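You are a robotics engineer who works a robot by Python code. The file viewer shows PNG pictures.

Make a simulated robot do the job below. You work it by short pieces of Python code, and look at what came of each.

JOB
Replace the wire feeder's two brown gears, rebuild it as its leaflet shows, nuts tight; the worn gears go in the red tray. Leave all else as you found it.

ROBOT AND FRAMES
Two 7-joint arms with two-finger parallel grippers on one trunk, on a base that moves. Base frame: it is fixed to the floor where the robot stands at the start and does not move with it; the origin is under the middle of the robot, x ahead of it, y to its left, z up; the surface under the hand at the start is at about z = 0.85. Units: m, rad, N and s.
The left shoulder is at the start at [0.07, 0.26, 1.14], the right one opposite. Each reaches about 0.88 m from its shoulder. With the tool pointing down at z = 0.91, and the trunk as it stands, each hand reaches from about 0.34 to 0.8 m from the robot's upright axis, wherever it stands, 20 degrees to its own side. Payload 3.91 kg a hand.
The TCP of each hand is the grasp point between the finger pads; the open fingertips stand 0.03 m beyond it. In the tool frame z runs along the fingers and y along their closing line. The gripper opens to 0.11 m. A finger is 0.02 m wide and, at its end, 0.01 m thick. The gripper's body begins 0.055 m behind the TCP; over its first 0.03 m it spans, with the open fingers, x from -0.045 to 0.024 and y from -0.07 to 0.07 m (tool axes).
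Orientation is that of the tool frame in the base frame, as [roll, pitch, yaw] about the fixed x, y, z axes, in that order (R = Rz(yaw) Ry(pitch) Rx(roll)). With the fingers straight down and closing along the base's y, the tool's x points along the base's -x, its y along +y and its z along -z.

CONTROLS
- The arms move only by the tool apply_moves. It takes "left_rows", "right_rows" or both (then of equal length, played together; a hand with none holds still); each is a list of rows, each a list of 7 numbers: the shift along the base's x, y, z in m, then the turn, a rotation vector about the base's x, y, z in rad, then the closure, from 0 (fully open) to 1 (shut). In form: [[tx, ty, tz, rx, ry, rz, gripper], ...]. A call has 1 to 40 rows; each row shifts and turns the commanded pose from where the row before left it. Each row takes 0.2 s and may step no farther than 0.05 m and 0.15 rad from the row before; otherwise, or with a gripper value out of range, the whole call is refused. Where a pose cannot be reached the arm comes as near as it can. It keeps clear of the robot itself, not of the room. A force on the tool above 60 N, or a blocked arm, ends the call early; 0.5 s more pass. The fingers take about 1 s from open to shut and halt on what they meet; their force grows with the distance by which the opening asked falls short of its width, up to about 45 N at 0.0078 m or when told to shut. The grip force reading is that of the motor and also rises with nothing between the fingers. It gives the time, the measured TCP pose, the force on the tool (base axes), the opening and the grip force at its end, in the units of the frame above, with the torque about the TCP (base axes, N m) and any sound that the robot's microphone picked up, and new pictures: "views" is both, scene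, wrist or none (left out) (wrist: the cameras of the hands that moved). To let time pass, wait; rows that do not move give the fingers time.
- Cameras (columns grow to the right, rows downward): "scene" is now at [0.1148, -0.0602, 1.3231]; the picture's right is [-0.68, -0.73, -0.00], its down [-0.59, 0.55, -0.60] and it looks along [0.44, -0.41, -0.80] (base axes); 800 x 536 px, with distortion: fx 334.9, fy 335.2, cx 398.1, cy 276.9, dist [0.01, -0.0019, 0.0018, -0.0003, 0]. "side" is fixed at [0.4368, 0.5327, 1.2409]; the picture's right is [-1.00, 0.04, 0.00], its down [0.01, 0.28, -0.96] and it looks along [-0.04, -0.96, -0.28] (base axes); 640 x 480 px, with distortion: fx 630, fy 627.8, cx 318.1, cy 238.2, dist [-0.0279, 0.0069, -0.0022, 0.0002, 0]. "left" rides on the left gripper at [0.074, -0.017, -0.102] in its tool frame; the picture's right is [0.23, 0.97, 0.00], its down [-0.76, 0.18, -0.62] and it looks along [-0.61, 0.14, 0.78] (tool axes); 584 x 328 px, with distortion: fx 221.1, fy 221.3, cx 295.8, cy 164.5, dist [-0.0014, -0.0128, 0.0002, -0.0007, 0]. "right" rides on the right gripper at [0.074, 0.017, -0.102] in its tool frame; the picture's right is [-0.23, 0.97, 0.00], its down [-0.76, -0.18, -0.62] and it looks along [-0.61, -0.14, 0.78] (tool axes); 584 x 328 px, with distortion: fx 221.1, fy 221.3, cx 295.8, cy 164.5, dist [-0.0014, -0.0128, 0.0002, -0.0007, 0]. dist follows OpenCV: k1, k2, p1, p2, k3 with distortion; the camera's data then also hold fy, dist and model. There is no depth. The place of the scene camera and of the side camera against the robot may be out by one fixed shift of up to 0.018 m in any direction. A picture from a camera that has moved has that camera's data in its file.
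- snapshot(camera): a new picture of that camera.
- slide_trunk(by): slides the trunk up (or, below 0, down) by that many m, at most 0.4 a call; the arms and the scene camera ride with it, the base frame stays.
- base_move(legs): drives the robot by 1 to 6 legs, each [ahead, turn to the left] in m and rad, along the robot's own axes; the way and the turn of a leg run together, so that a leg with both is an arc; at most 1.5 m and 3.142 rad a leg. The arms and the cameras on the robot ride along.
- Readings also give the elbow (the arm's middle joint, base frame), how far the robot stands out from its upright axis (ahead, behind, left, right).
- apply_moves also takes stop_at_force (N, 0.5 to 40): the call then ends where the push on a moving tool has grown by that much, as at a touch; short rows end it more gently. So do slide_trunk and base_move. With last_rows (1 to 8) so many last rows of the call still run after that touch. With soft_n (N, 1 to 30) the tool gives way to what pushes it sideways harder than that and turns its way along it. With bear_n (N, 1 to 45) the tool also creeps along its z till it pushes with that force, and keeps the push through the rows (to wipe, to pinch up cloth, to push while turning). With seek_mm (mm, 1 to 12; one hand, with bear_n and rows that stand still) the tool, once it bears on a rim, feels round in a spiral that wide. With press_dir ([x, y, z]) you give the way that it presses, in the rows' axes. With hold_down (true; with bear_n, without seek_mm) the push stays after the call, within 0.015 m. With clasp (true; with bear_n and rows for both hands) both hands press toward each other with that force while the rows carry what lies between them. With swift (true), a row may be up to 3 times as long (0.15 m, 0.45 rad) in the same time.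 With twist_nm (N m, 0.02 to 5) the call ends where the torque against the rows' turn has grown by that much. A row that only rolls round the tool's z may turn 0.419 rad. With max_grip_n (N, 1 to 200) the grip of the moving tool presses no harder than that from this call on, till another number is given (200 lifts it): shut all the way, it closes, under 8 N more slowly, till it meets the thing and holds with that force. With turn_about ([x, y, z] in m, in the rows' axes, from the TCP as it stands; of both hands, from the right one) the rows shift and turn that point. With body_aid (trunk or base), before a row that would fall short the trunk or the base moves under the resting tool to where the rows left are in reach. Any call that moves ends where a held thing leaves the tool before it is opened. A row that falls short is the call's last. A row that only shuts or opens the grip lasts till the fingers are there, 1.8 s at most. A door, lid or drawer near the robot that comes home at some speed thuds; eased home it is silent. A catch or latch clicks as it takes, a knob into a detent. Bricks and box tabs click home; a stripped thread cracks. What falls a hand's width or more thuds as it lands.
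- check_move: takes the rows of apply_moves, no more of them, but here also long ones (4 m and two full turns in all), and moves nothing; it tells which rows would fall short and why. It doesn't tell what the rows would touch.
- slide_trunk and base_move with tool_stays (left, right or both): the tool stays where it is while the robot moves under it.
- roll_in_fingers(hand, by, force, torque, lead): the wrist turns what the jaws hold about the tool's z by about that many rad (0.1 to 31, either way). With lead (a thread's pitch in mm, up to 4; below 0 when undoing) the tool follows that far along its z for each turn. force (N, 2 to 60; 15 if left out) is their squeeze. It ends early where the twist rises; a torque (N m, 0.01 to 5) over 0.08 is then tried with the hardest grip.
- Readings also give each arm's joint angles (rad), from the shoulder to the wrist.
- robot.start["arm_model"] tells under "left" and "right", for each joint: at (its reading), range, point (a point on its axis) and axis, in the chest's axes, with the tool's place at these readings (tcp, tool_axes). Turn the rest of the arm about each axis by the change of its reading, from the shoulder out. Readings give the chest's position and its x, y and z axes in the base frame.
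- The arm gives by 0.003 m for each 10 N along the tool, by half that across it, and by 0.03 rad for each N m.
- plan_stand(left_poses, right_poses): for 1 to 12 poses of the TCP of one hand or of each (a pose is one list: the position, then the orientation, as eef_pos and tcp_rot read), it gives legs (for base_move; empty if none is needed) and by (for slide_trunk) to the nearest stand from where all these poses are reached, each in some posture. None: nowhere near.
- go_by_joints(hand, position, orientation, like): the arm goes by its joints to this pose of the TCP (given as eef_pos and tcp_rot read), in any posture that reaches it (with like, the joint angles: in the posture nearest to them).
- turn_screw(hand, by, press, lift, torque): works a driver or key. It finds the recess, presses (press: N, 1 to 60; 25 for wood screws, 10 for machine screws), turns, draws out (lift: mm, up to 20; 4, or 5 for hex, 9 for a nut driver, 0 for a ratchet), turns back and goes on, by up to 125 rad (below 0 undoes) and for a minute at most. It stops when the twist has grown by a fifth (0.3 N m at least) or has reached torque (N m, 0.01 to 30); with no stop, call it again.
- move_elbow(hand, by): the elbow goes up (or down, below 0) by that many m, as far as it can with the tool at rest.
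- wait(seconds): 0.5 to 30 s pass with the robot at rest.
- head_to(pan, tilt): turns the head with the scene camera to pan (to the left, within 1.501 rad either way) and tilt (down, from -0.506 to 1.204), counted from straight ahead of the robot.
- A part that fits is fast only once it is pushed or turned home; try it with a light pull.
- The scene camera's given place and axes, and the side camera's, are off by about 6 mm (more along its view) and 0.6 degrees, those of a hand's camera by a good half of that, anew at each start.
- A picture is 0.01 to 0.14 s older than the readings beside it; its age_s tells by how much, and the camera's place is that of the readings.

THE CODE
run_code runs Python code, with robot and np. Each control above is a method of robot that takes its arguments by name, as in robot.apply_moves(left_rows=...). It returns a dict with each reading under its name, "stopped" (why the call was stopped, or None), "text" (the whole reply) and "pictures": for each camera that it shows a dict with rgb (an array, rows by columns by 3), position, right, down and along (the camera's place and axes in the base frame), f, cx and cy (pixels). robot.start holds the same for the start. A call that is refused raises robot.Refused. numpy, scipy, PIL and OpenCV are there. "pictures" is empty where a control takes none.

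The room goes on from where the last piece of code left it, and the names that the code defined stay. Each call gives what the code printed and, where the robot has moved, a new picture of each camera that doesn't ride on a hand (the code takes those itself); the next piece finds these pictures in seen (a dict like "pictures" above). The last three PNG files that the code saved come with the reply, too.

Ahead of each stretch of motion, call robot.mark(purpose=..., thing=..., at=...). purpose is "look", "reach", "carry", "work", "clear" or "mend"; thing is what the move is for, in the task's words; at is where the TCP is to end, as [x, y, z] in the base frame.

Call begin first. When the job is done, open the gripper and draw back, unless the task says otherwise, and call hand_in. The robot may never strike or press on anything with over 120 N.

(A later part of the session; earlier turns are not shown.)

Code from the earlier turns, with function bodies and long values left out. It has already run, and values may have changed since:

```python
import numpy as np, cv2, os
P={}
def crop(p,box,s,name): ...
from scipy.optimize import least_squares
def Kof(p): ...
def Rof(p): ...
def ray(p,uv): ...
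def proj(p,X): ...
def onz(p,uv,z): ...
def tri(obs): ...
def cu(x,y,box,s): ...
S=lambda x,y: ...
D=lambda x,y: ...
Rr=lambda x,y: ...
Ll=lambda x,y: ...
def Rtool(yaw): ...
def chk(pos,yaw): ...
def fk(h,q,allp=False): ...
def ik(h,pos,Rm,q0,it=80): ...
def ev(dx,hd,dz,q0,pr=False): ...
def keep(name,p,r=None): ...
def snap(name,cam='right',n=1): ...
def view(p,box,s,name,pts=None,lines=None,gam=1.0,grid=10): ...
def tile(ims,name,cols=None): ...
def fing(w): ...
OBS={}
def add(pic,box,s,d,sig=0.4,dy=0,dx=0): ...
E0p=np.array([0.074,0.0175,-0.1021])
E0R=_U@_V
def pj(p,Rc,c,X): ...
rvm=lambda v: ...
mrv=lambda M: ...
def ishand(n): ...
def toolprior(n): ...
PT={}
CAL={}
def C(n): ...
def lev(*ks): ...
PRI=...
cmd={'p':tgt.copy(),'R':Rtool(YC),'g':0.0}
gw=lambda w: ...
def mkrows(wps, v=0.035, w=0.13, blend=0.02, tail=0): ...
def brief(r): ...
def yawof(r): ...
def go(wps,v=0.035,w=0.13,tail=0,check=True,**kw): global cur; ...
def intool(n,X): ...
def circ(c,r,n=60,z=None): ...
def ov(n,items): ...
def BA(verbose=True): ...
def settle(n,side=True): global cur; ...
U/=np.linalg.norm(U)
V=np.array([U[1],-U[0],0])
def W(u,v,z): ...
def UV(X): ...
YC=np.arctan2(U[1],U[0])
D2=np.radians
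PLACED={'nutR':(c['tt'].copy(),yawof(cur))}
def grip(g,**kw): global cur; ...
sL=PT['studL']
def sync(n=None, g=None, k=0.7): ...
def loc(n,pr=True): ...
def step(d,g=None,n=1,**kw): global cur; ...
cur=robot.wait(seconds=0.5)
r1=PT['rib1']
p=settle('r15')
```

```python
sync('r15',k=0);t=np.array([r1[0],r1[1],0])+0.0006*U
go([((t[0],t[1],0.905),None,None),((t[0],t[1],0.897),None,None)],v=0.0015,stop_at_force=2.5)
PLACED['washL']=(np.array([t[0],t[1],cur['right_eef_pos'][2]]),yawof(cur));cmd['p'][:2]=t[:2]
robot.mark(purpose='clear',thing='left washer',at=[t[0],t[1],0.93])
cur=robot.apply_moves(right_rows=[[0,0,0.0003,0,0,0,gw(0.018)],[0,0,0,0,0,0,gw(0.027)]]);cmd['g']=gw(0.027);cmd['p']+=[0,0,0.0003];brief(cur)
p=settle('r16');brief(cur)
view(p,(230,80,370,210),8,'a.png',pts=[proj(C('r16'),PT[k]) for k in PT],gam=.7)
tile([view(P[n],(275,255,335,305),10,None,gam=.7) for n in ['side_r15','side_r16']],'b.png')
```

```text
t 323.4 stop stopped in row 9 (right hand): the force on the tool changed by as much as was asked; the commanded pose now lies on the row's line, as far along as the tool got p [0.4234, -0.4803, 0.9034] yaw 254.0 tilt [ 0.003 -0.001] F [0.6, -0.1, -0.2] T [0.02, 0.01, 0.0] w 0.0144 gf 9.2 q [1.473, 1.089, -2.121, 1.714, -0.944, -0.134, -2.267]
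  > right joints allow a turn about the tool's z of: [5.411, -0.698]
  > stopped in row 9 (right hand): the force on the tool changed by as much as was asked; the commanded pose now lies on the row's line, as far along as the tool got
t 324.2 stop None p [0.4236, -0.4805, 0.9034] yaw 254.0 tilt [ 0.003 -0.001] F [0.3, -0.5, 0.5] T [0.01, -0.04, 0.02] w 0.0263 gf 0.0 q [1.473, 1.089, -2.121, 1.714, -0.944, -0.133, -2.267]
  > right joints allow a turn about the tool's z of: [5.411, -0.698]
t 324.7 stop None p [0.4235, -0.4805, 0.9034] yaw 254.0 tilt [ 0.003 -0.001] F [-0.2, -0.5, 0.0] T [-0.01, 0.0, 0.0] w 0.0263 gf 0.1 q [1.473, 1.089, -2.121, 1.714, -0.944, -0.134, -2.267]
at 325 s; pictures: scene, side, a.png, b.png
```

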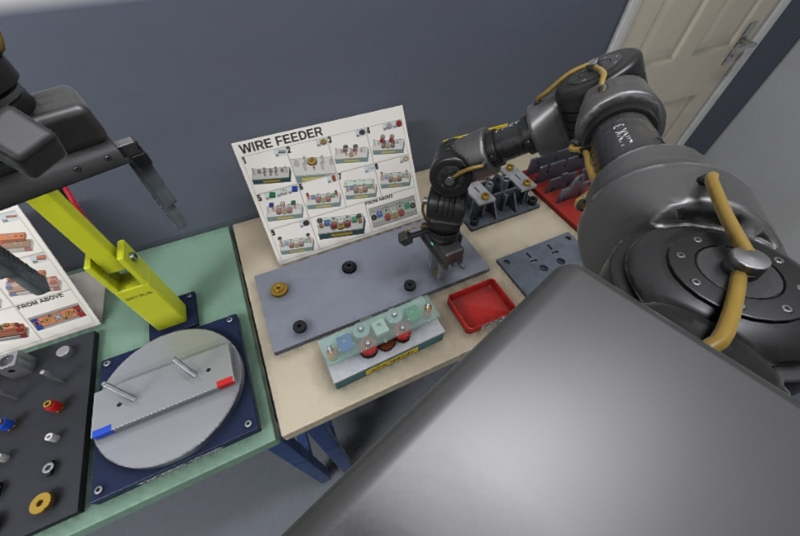

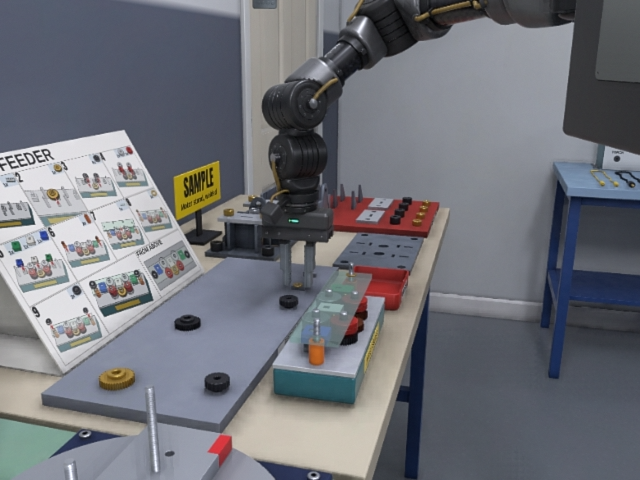

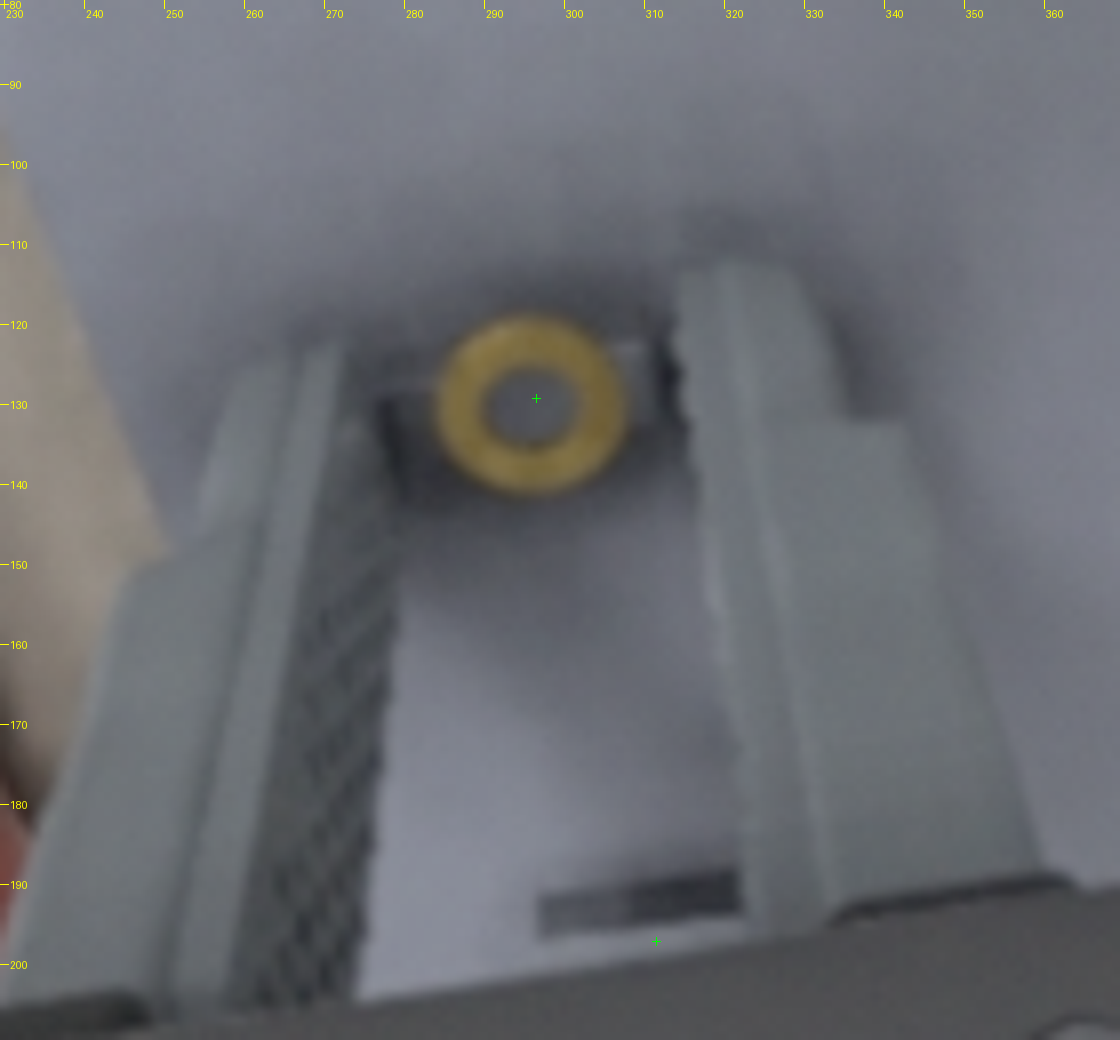

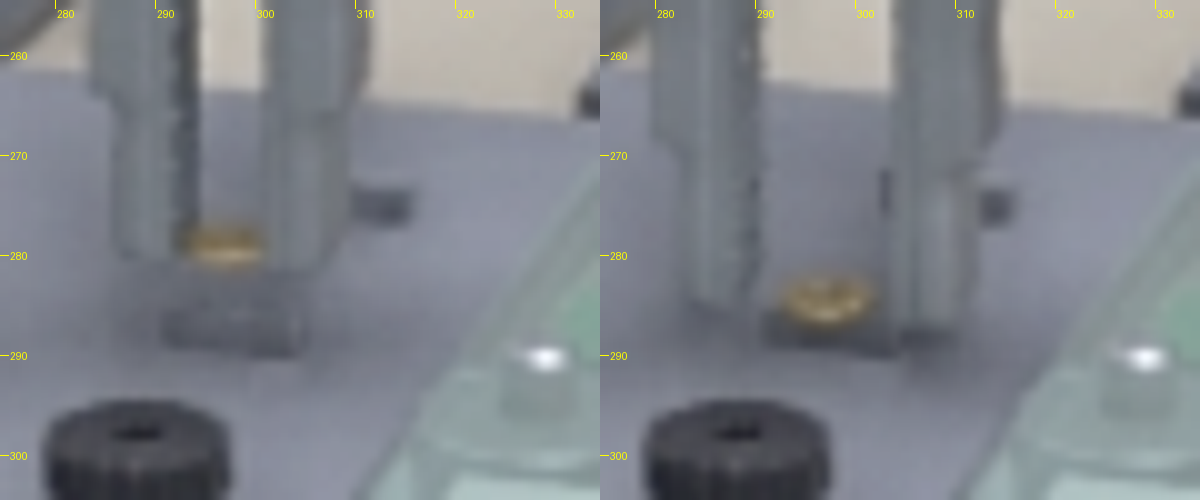

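```python
c=C('r16');print(c['tt'])
for uv in [(296.7,196.6),(322,193.7),(278,129),(311.5,122.2),(296,130.3)]: print(UV(onz(c,uv,0.8718)))
sync('r16',k=0);sR=PT['studR']
robot.mark(purpose='reach',thing='right washer',at=[sR[0],sR[1],0.962])
go([(cmd['p']+[0,0,0.02],None,None),(W(-0.17,0.08,0.97),None,None),(W(-0.115,0.01,0.997),None,gw(0.026)),((sR[0],sR[1],0.988),YC+D2(180),None),((sR[0],sR[1],0.967),None,None)],v=0.03)
p=settle('r17');brief(cur)
view(p,(230,70,380,210),7,'a.png',pts=[proj(C('r17'),PT[k]) for k in PT],gam=.8)
```

```text
[ 0.4241 -0.4803  0.9043]
[-0.2636  0.0916  0.8718]
[-0.265   0.1139  0.8718]
[-0.195   0.0942  0.8718]
[-0.1951  0.1177  0.8718]
[-0.1988  0.1061  0.8718]
t 327.0 stop None p [0.3446, -0.3648, 0.9673] yaw 254.0 tilt [ 0.003 -0.001] F [0.7, 0.5, 0.8] T [0.03, 0.02, -0.02] w 0.0264 gf 0.1 q [1.553, 1.033, -2.073, 2.274, -1.169, -0.337, -1.686]
  > right joints allow a turn about the tool's z of: [4.712, -1.222]
t 327.5 stop None p [0.3448, -0.3648, 0.9672] yaw 254.0 tilt [ 0.003 -0.001] F [0.4, -0.5, -0.2] T [-0.02, 0.06, -0.04] w 0.0264 gf 0.0 q [1.553, 1.033, -2.073, 2.274, -1.169, -0.337, -1.688]
at 328 s; pictures: scene, side, a.png
```

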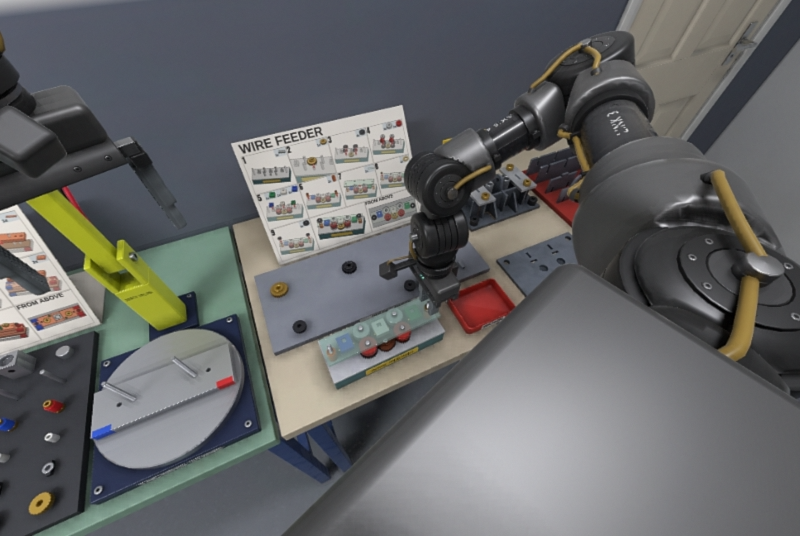

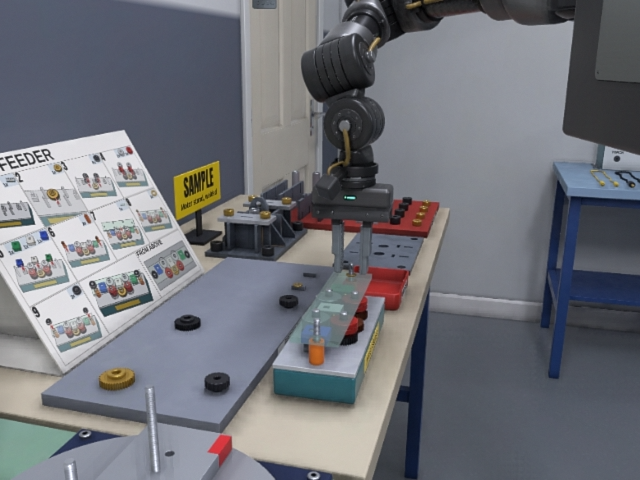

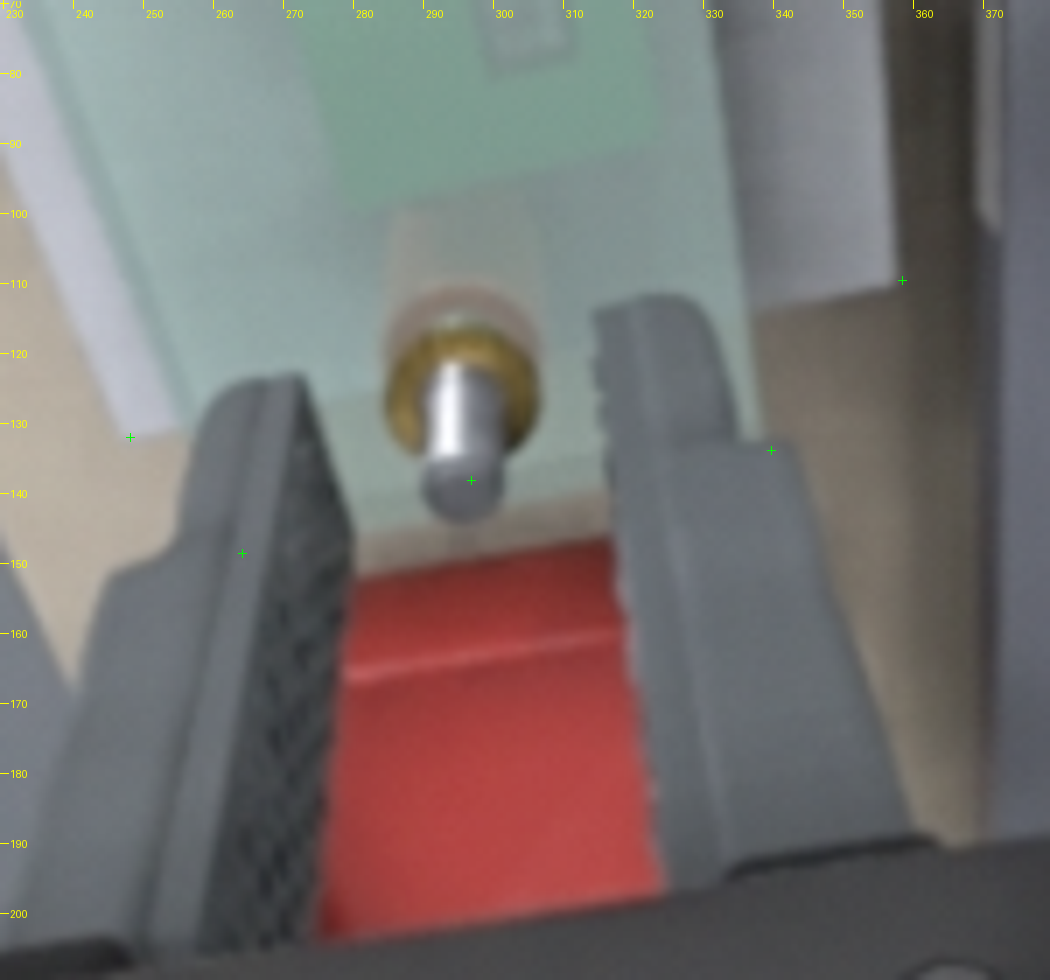

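```python
add('r17',(230,70),7,dict(studR=(462,492),cFR=(123,440),cBR=(896,287)),sig=0.4)
loc('r17');print(intool('r17',sR)*1e3)
cmd['p']=C('r17')['tt'].copy()
go([((sR[0],sR[1],0.9635),None,None),((sR[0],sR[1],0.958),None,None)],v=0.0012,stop_at_force=3)
cmd['p'][:2]=sR[:2]
cur=robot.apply_moves(right_rows=[[0,0,0,0,0,0,gw(0.02)],[0,0,0,0,0,0,1.0]],max_grip_n=12);cmd['g']=1.0;brief(cur)
r2_=W(-0.268,0.1033,0.872)
robot.mark(purpose='carry',thing='right washer to its rest on the mat',at=[r2_[0],r2_[1],0.903])
if 0.012<cur['right_grip_width']<0.018:
    go([((sR[0],sR[1],0.992),None,None)],v=0.008)
p=settle('r18');brief(cur)
view(p,(250,90,350,170),10,'a.png',pts=[proj(C('r18'),PT[k]) for k in PT],gam=.8)
tile([view(P[n],(320,235,380,295),10,None,gam=.7) for n in ['side_r17','side_r18']],'b.png')
```

```text
r17 d [ 1.   0.1 -0.3 -0.1  0.1  0.1] res {'studR': [0.1, -0.5], 'cFR': [0.1, 0.4], 'cBR': [-0.1, -0.1]} tt [ 0.3464 -0.365   0.9671] cmd [ 0.3464 -0.3643  0.967 ]
[ 0.7631 -0.2907 18.1904]
t 329.5 stop stopped in row 7 (right hand): the force on the tool changed by as much as was asked; the commanded pose now lies on the row's line, as far along as the tool got p [0.3463, -0.3648, 0.9627] yaw 254.1 tilt [ 0.002 -0.002] F [-0.1, -0.7, 0.9] T [0.06, 0.01, 0.01] w 0.0264 gf 0.2 q [1.538, 1.026, -2.073, 2.264, -1.159, -0.346, -1.695]
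  > right joints allow a turn about the tool's z of: [4.712, -1.222]
  > stopped in row 7 (right hand): the force on the tool changed by as much as was asked; the commanded pose now lies on the row's line, as far along as the tool got
t 330.9 stop None p [0.3464, -0.3652, 0.9627] yaw 254.1 tilt [0.001 0.001] F [-0.1, 0.1, 1.4] T [0.0, 0.04, -0.01] w 0.0155 gf 12.5 q [1.538, 1.03, -2.072, 2.262, -1.157, -0.342, -1.7]
  > right joints allow a turn about the tool's z of: [4.712, -1.222]
t 332.4 stop None p [0.3473, -0.3652, 0.9922] yaw 254.1 tilt [0.003 0.   ] F [-0.5, 0.2, -0.4] T [0.02, 0.02, 0.01] w 0.0142 gf 8.5 q [1.614, 1.049, -2.046, 2.323, -1.227, -0.279, -1.642]
  > right joints allow a turn about the tool's z of: [4.538, -1.222]
t 332.9 stop None p [0.3473, -0.3652, 0.992] yaw 254.1 tilt [0.001 0.001] F [-0.2, 0.3, 0.5] T [-0.02, 0.0, -0.02] w 0.0142 gf 8.4 q [1.613, 1.047, -2.047, 2.323, -1.227, -0.279, -1.642]
at 333 s; pictures: scene, side, a.png, b.png
```

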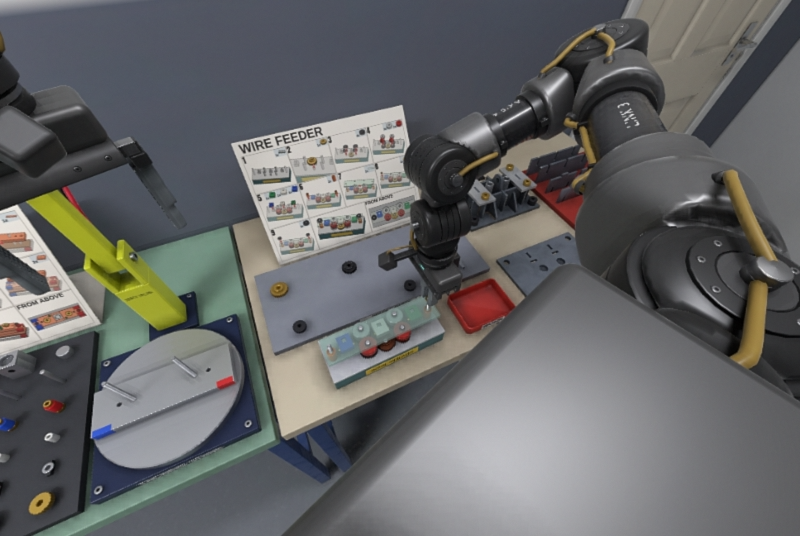

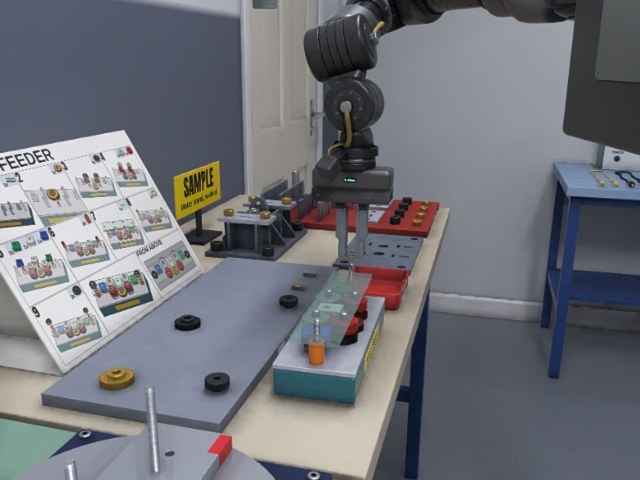

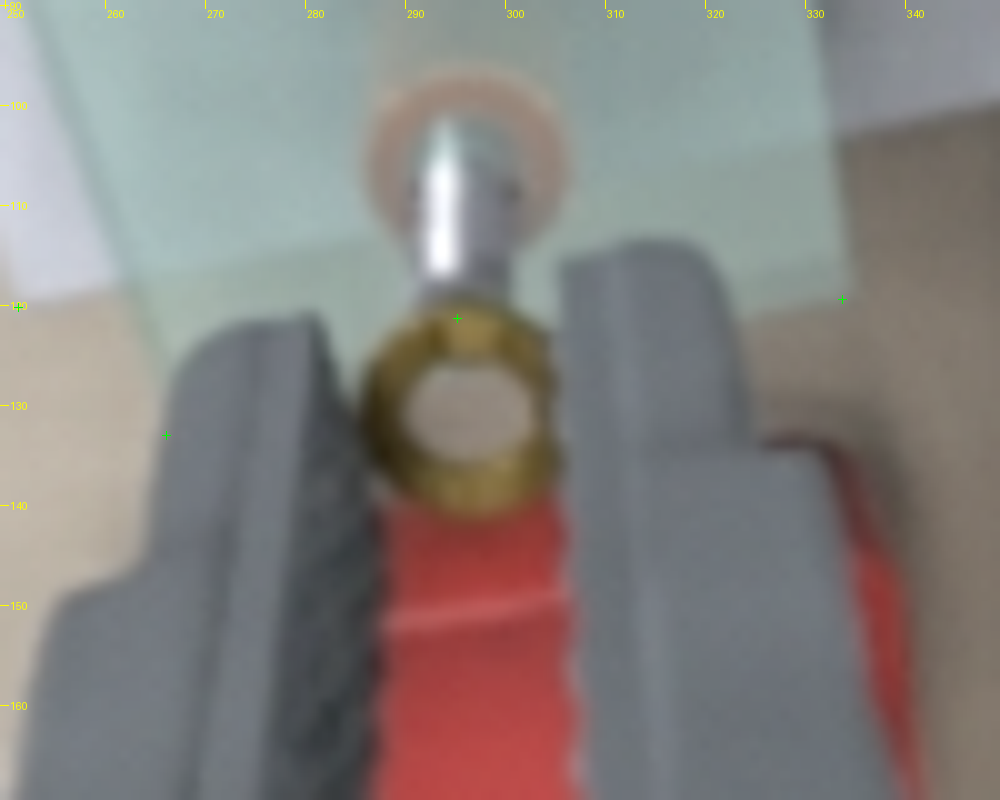

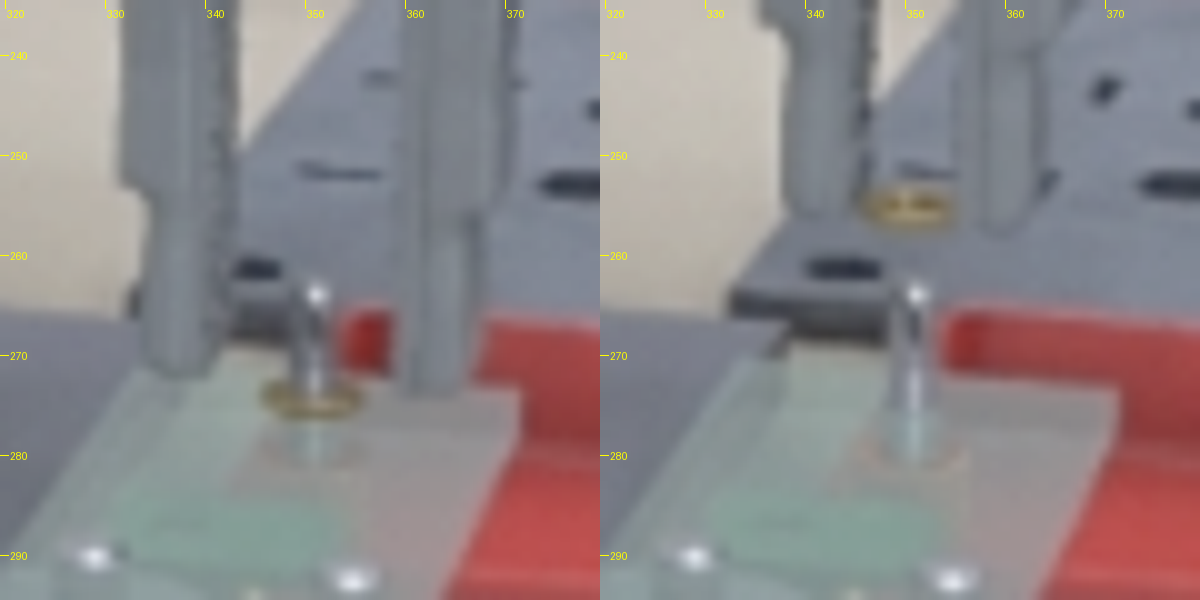

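```python
sync('r18',k=0)
go([(W(-0.15,0.03,0.99),None,None),(W(-0.255,0.098,0.945),None,None),((r2_[0],r2_[1],0.925),None,None),((r2_[0],r2_[1],0.908),None,None)],v=0.035)
go([((r2_[0],r2_[1],0.898),None,None)],v=0.0015,stop_at_force=2.5)
p=settle('r19');brief(cur)
view(p,(230,80,370,210),8,'a.png',pts=[proj(C('r19'),PT[k]) for k in PT],gam=.6)
tile([view(P[n],(285,250,345,300),10,None,gam=.7) for n in ['side_r18','side_r19']],'b.png')
```

```text
t 335.0 stop None p [0.4007, -0.5454, 0.9077] yaw 254.1 tilt [0.001 0.001] F [0.2, 0.0, -0.3] T [0.02, -0.02, 0.0] w 0.0142 gf 8.4 q [1.445, 1.22, -2.079, 1.634, -0.948, -0.08, -2.464]
  > right joints allow a turn about the tool's z of: [5.585, -0.524]
t 336.6 stop stopped in row 6 (right hand): the force on the tool changed by as much as was asked; the commanded pose now lies on the row's line, as far along as the tool got p [0.4032, -0.5457, 0.9042] yaw 254.1 tilt [0.001 0.001] F [-0.2, 0.9, 1.5] T [-0.03, -0.01, -0.02] w 0.0143 gf 8.5 q [1.436, 1.216, -2.079, 1.627, -0.937, -0.08, -2.466]
  > right joints allow a turn about the tool's z of: [5.585, -0.524]
  > stopped in row 6 (right hand): the force on the tool changed by as much as was asked; the commanded pose now lies on the row's line, as far along as the tool got
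t 337.1 stop None p [0.4033, -0.5458, 0.9042] yaw 254.1 tilt [0.001 0.001] F [-0.1, 0.7, 1.4] T [0.01, 0.0, -0.02] w 0.0143 gf 8.6 q [1.436, 1.216, -2.079, 1.627, -0.937, -0.08, -2.466]
at 337 s; pictures: scene, side, a.png, b.png
```

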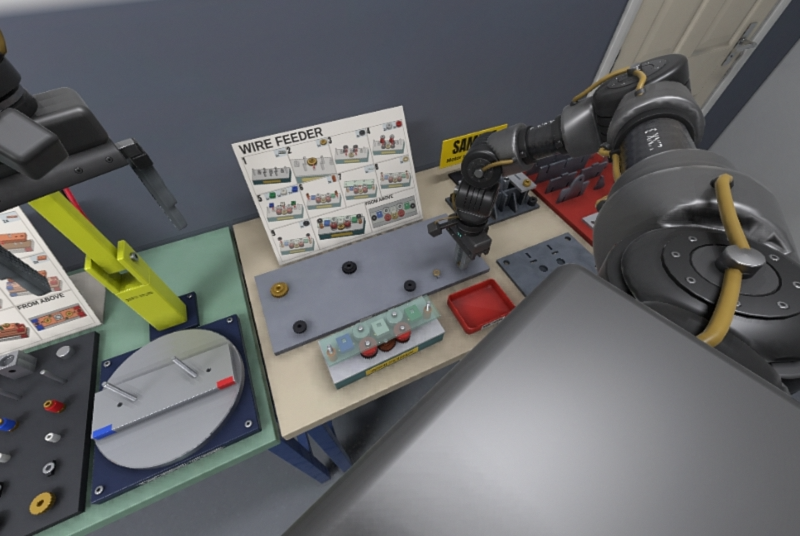

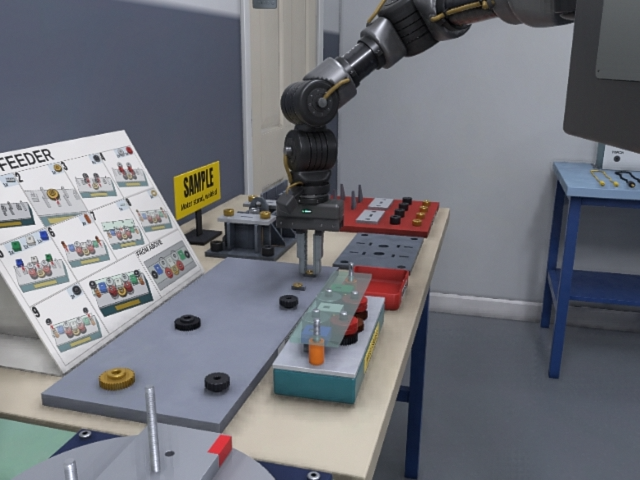

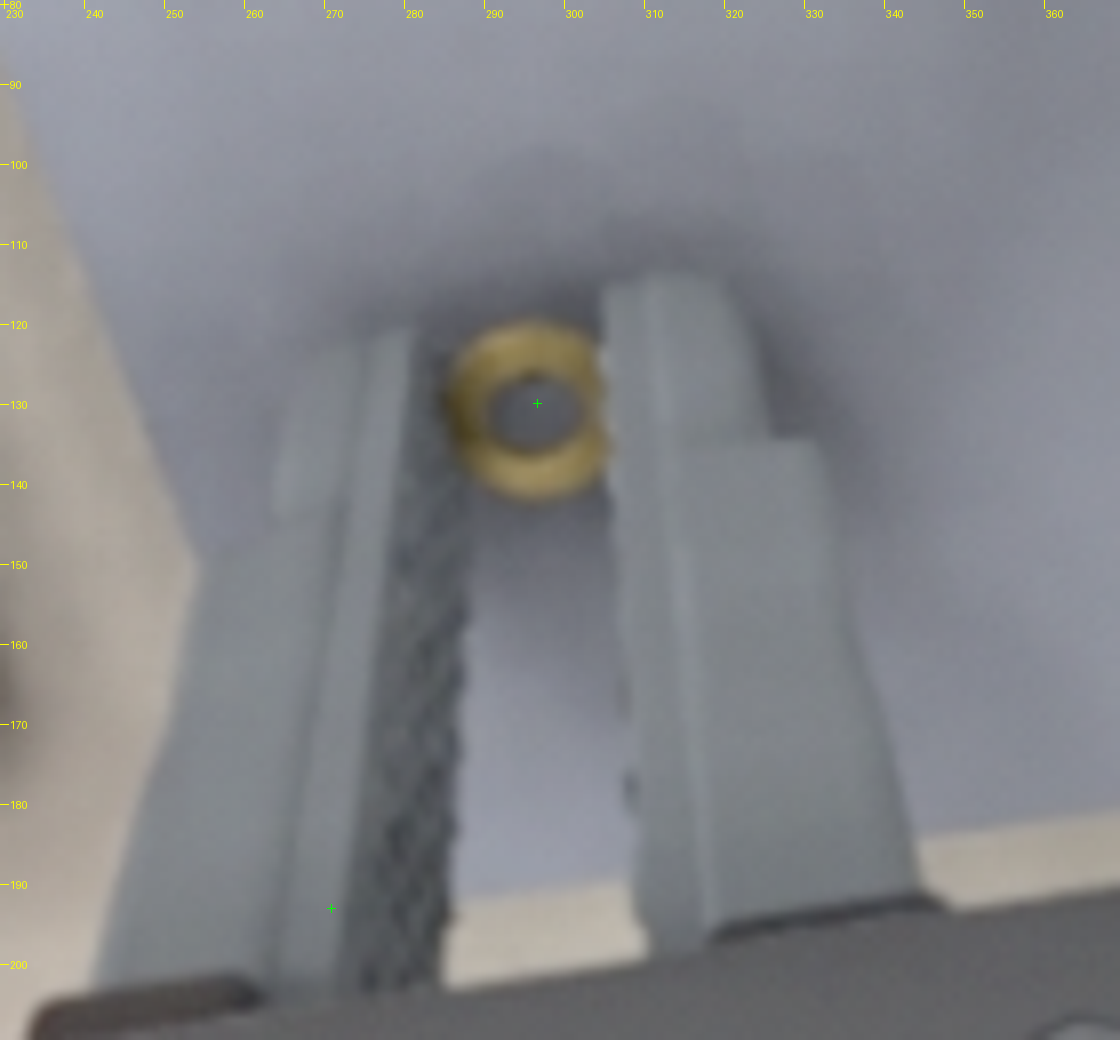

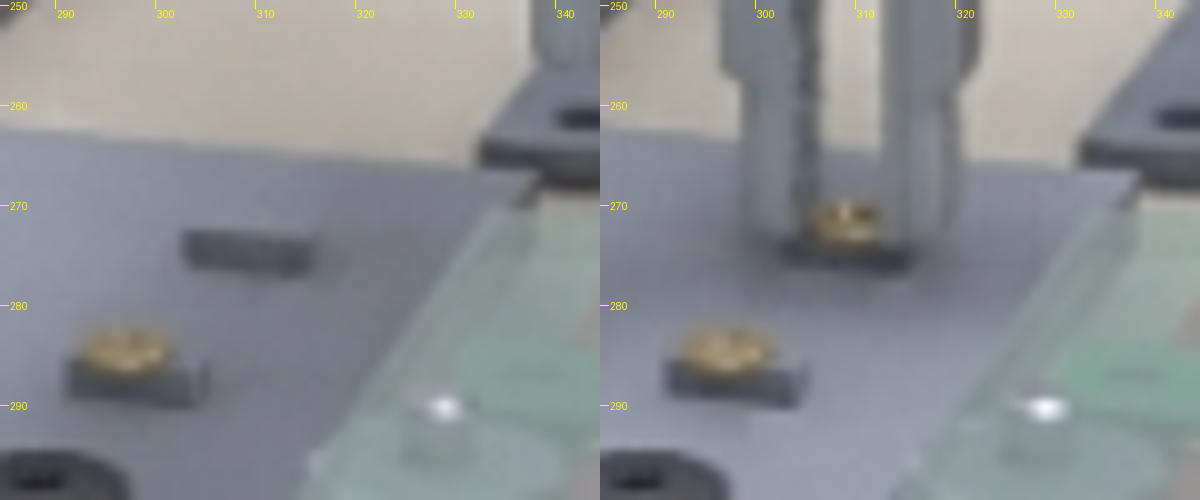

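```python
sync('r19',k=0);PLACED['washR']=(cmd['p'].copy(),yawof(cur))
robot.mark(purpose='clear',thing='right washer',at=[r2_[0],r2_[1],0.93])
cur=robot.apply_moves(right_rows=[[0,0,0.0003,0,0,0,gw(0.018)],[0,0,0,0,0,0,gw(0.027)]]);cmd['g']=gw(0.027);cmd['p']+=[0,0,0.0003];brief(cur)
O=(PT['studR']+PT['studL'])/2;U=PT['studL']-PT['studR'];U[2]=0;U/=np.linalg.norm(U);V=np.array([U[1],-U[0],0]);YC=np.arctan2(U[1],U[0])
robot.mark(purpose='reach',thing='clear cover of the wire feeder',at=W(0,0,0.9573).tolist())
go([(cmd['p']+[0,0,0.02],None,None),(W(-0.2,0.09,0.965),None,gw(0.04)),(W(-0.05,0.04,1.0),None,gw(0.07)),(W(0,0,0.99),YC+D2(180),None),(W(0,0,0.972),None,None)],v=0.035)
p=settle('r20');brief(cur)
view(p,(200,0,400,210),5.5,'a.png',pts=[proj(C('r20'),PT[k]) for k in PT],gam=.8)
```

```text
t 338.0 stop None p [0.4027, -0.5457, 0.9046] yaw 254.0 tilt [0.001 0.001] F [-0.4, 0.1, 0.2] T [-0.01, -0.01, 0.01] w 0.0265 gf 0.0 q [1.436, 1.218, -2.079, 1.63, -0.939, -0.08, -2.466]
  > right joints allow a turn about the tool's z of: [5.585, -0.524]
t 341.1 stop None p [0.374, -0.2604, 0.9718] yaw 254.2 tilt [ 0.007 -0.002] F [-0.2, 0.0, 0.1] T [0.01, 0.0, 0.02] w 0.0696 gf 0.1 q [1.564, 0.681, -2.037, 2.267, -1.204, -0.305, -1.335]
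  > right joints allow a turn about the tool's z of: [4.363, -1.571]
t 341.6 stop None p [0.3742, -0.2606, 0.9719] yaw 254.2 tilt [ 0.008 -0.   ] F [0.3, -0.3, 0.2] T [-0.03, 0.01, 0.02] w 0.0696 gf 0.2 q [1.566, 0.681, -2.037, 2.267, -1.204, -0.305, -1.335]
at 342 s; pictures: scene, side, a.png
```

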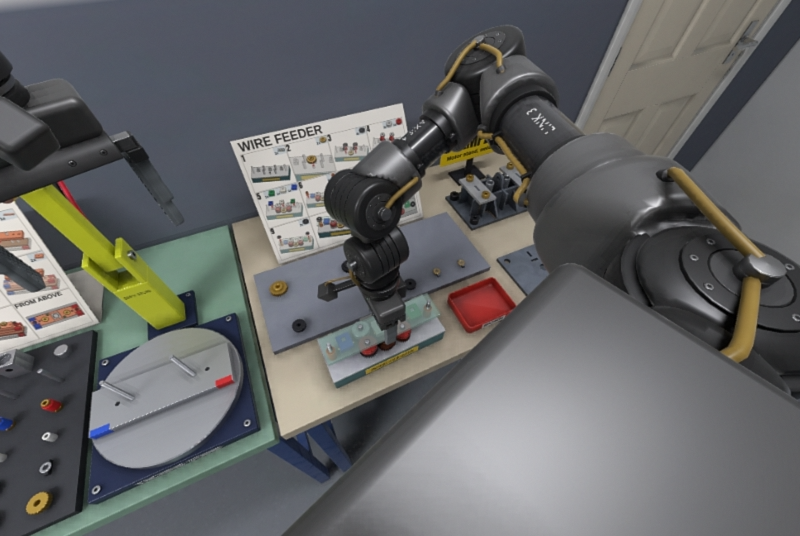

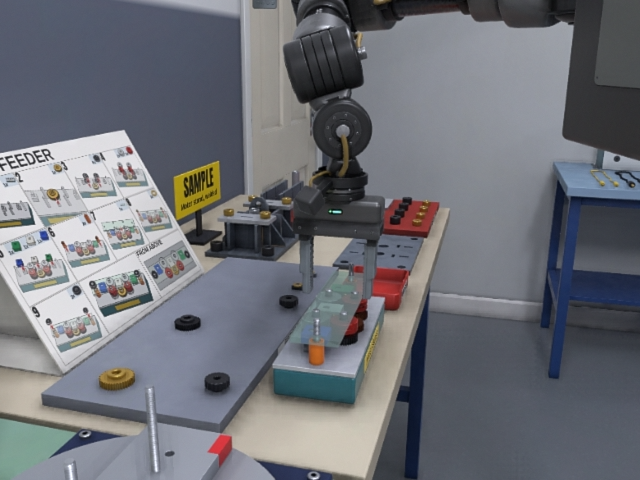

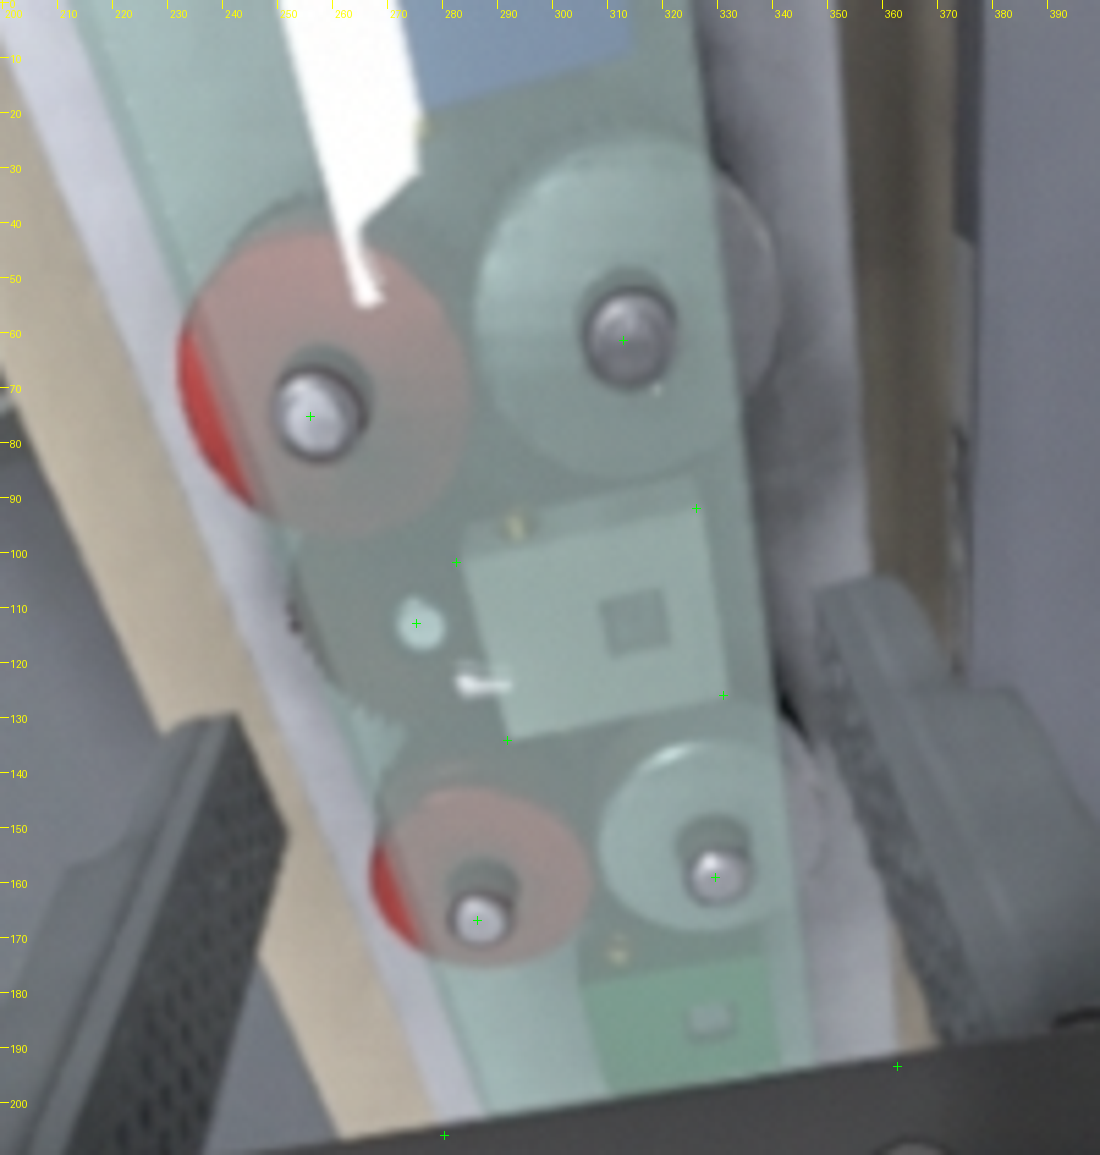

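```python
add('r20',(200,0),5.5,dict(FL=(315,416),BL=(627,340),FR=(479,920),BR=(718,876),pin=(421,624),wFL=(462,562),wBL=(702,508),wBR=(728,695),wFR=(512,740)),sig=0.4)
PRI.append(lambda g:[(g['vBR'][2]+0.03+CAL['fz3'][1]-0.9621)/0.0005])
BA(['studR','studL','FR','BR','FL','BL','pin','wFR','vBR','cBR','mFR','rib1'])
O=(PT['studR']+PT['studL'])/2;U=PT['studL']-PT['studR'];U[2]=0;U/=np.linalg.norm(U);V=np.array([U[1],-U[0],0]);YC=np.arctan2(U[1],U[0])
c=C('r20');print(UV(c['tt']),c['Rt'][:,2],np.degrees(np.arctan2(-c['Rt'][1,0],-c['Rt'][0,0]))%360,np.degrees(YC))
for k in PT: print(k,UV(PT[k]))
for uv in [(75,0),(330,640),(490,1110),(692,0),(760,600),(815,1060)]: print(UV(onz(c,cu(*uv,(200,0),5.5),PT['vBR'][2])))
```

```text
cost 45.5 n 214 E [-0.1283  0.3371 -0.7494 -0.9016  6.0601  3.9727] sd [0.3407 0.2648 0.5331 1.593  1.5515 1.1815] fz [-0.3713 -0.3095  0.7261]
right0 [ 0.5 -0.2  0.5  0.1 -0.3 -0.3] rms 0.18 []
right1 [ 0.   0.3  0.2  0.5 -0.1 -0.7] rms 0.28 []
r2 [ 0.4 -0.4  0.  -0.2 -0.2 -0. ] rms 0.14 []
scene0 [-1.9 -3.9  3.6 -5.   0.6  4.3] rms 0.23 []
side0 [ -2.8 -15.7  -1.3  -4.1  -6.8   4.8] rms 0.35 [('wFL', [-1.4, 0.5])]
r3c [-0.4  0.4 -0.1 -0.1 -0.2  0.3] rms 0.19 []
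r4 [-0.4  0.1 -0.   0.3  0.3 -0. ] rms 0.24 []
r5 [-0.   0.1 -0.2  0.1  0.  -0. ] rms 0.4 []
r8 [-0.1 -0.4  0.1 -0.3 -0.  -0.2] rms 0.22 []
r12 [-0.2 -0.1  0.2 -0.   0.2  0.3] rms 0.24 []
r17 [ 0.9  0.  -0.2 -0.1 -0.   0.1] rms 0.16 []
r20 [-0.4  0.1  0.1  0.   0.1  0.1] rms 0.12 []
studR [ 0.3463 -0.3643  0.9497] [0.3 0.3 0.5]
studL [ 0.4056 -0.1567  0.9497] [0.4 0.4 0.5]
FR [ 0.3478 -0.2921  0.9313] [0.3 0.3 0.5]
BR [ 0.3829 -0.3021  0.9313] [0.3 0.3 0.5]
FL [ 0.3687 -0.2189  0.9314] [0.3 0.3 0.5]
BL [ 0.4036 -0.229   0.9313] [0.3 0.3 0.5]
pin [ 0.3581 -0.2555  0.9068] [0.4 0.3 0.7]
wFR [ 0.3645 -0.272   0.9215] [0.3 0.3 0.5]
vBR [ 0.3697 -0.3861  0.9315] [0.3 0.3 0.5]
cBR [ 0.3893 -0.3947  0.8942] [0.3 0.3 0.6]
mFR [ 0.3475 -0.5974  0.8643] [0.8 1.3 1.5]
rib1 [ 0.4236 -0.4814  0.8709] [0.6 0.9 1.2]
[-0.0003 -0.0017  0.9724] [ 0.0079 -0.001  -1.    ] 254.2525304185599 74.05974511153572
studR [-0.1079 -0.      0.9497]
BR [-0.0381  0.0181  0.9313]
BL [0.0379 0.018  0.9313]
FL [ 0.038  -0.0183  0.9314]
cBR [-0.1254  0.0497  0.8942]
cBL [0.1247 0.0491 0.8942]
vBR [-0.1224  0.0285  0.9315]
wFR [-0.0142 -0.0079  0.9215]
wFL [ 0.0136 -0.008   0.9215]
wBL [0.0136 0.0238 0.9215]
wBR [-0.0139  0.0238  0.9215]
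mFR [-0.3318  0.0652  0.8643]
rib2 [-0.2691  0.1041  0.8709]
rib1 [-0.1993  0.1065  0.8709]
studL [ 0.1079 -0.      0.9497]
vBL [0.1215 0.0291 0.9314]
mFL [0.2159 0.0807 0.8643]
mBR [-0.3401  0.2893  0.8643]
black [-0.011   0.2204  0.8808]
FR [-0.0381 -0.0183  0.9313]
pin [-0.0001 -0.0185  0.9068]
cFR [-0.1245 -0.0495  0.8942]
vFR [-0.1222 -0.0288  0.9314]
cFL [ 0.1246 -0.0494  0.8942]
brass [0.164  0.2313 0.8821]
vFL [ 0.1217 -0.0285  0.9308]
[ 0.0798 -0.0279  0.9315]
[ 0.0111 -0.0256  0.9315]
[-0.0794 -0.0272  0.9315]
[0.0665 0.0294 0.9315]
[0.0042 0.0289 0.9315]
[-0.0798  0.0288  0.9315]
at 342 s; pictures: none, as the robot has not moved
```

```python
sync('r20',k=0.8)
go([(W(0,0.0002,0.9573),YC+np.pi,gw(0.066))],v=0.012)
cur=robot.apply_moves(right_rows=[[0,0,0,0,0,0,1.0]],max_grip_n=25);cmd['g']=1.0;brief(cur)
p=settle('r21');brief(cur)
view(p,(200,0,400,210),5.5,'a.png',pts=[proj(C('r21'),PT[k]) for k in PT],gam=.8)
view(P['side_r21'],(280,255,390,365),9,'b.png',gam=.8)
```

```text
t 343.0 stop None p [0.376, -0.2601, 0.9567] yaw 254.3 tilt [-0.004 -0.005] F [0.1, 0.3, -0.3] T [-0.03, 0.02, 0.03] w 0.0663 gf 0.1 q [1.529, 0.674, -2.04, 2.222, -1.189, -0.318, -1.374]
  > right joints allow a turn about the tool's z of: [4.363, -1.571]
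t 344.0 stop None p [0.3763, -0.2604, 0.9564] yaw 254.3 tilt [-0.004 -0.005] F [0.7, -0.9, 0.4] T [0.0, 0.03, 0.02] w 0.0577 gf 21.8 q [1.527, 0.675, -2.04, 2.22, -1.187, -0.316, -1.377]
  > right joints allow a turn about the tool's z of: [4.363, -1.571]
t 344.5 stop None p [0.3763, -0.2604, 0.9564] yaw 254.3 tilt [-0.004 -0.005] F [-0.5, 0.8, 0.4] T [0.01, -0.03, 0.0] w 0.0577 gf 21.3 q [1.527, 0.675, -2.04, 2.22, -1.187, -0.316, -1.377]
at 345 s; pictures: scene, side, a.png, b.png
```

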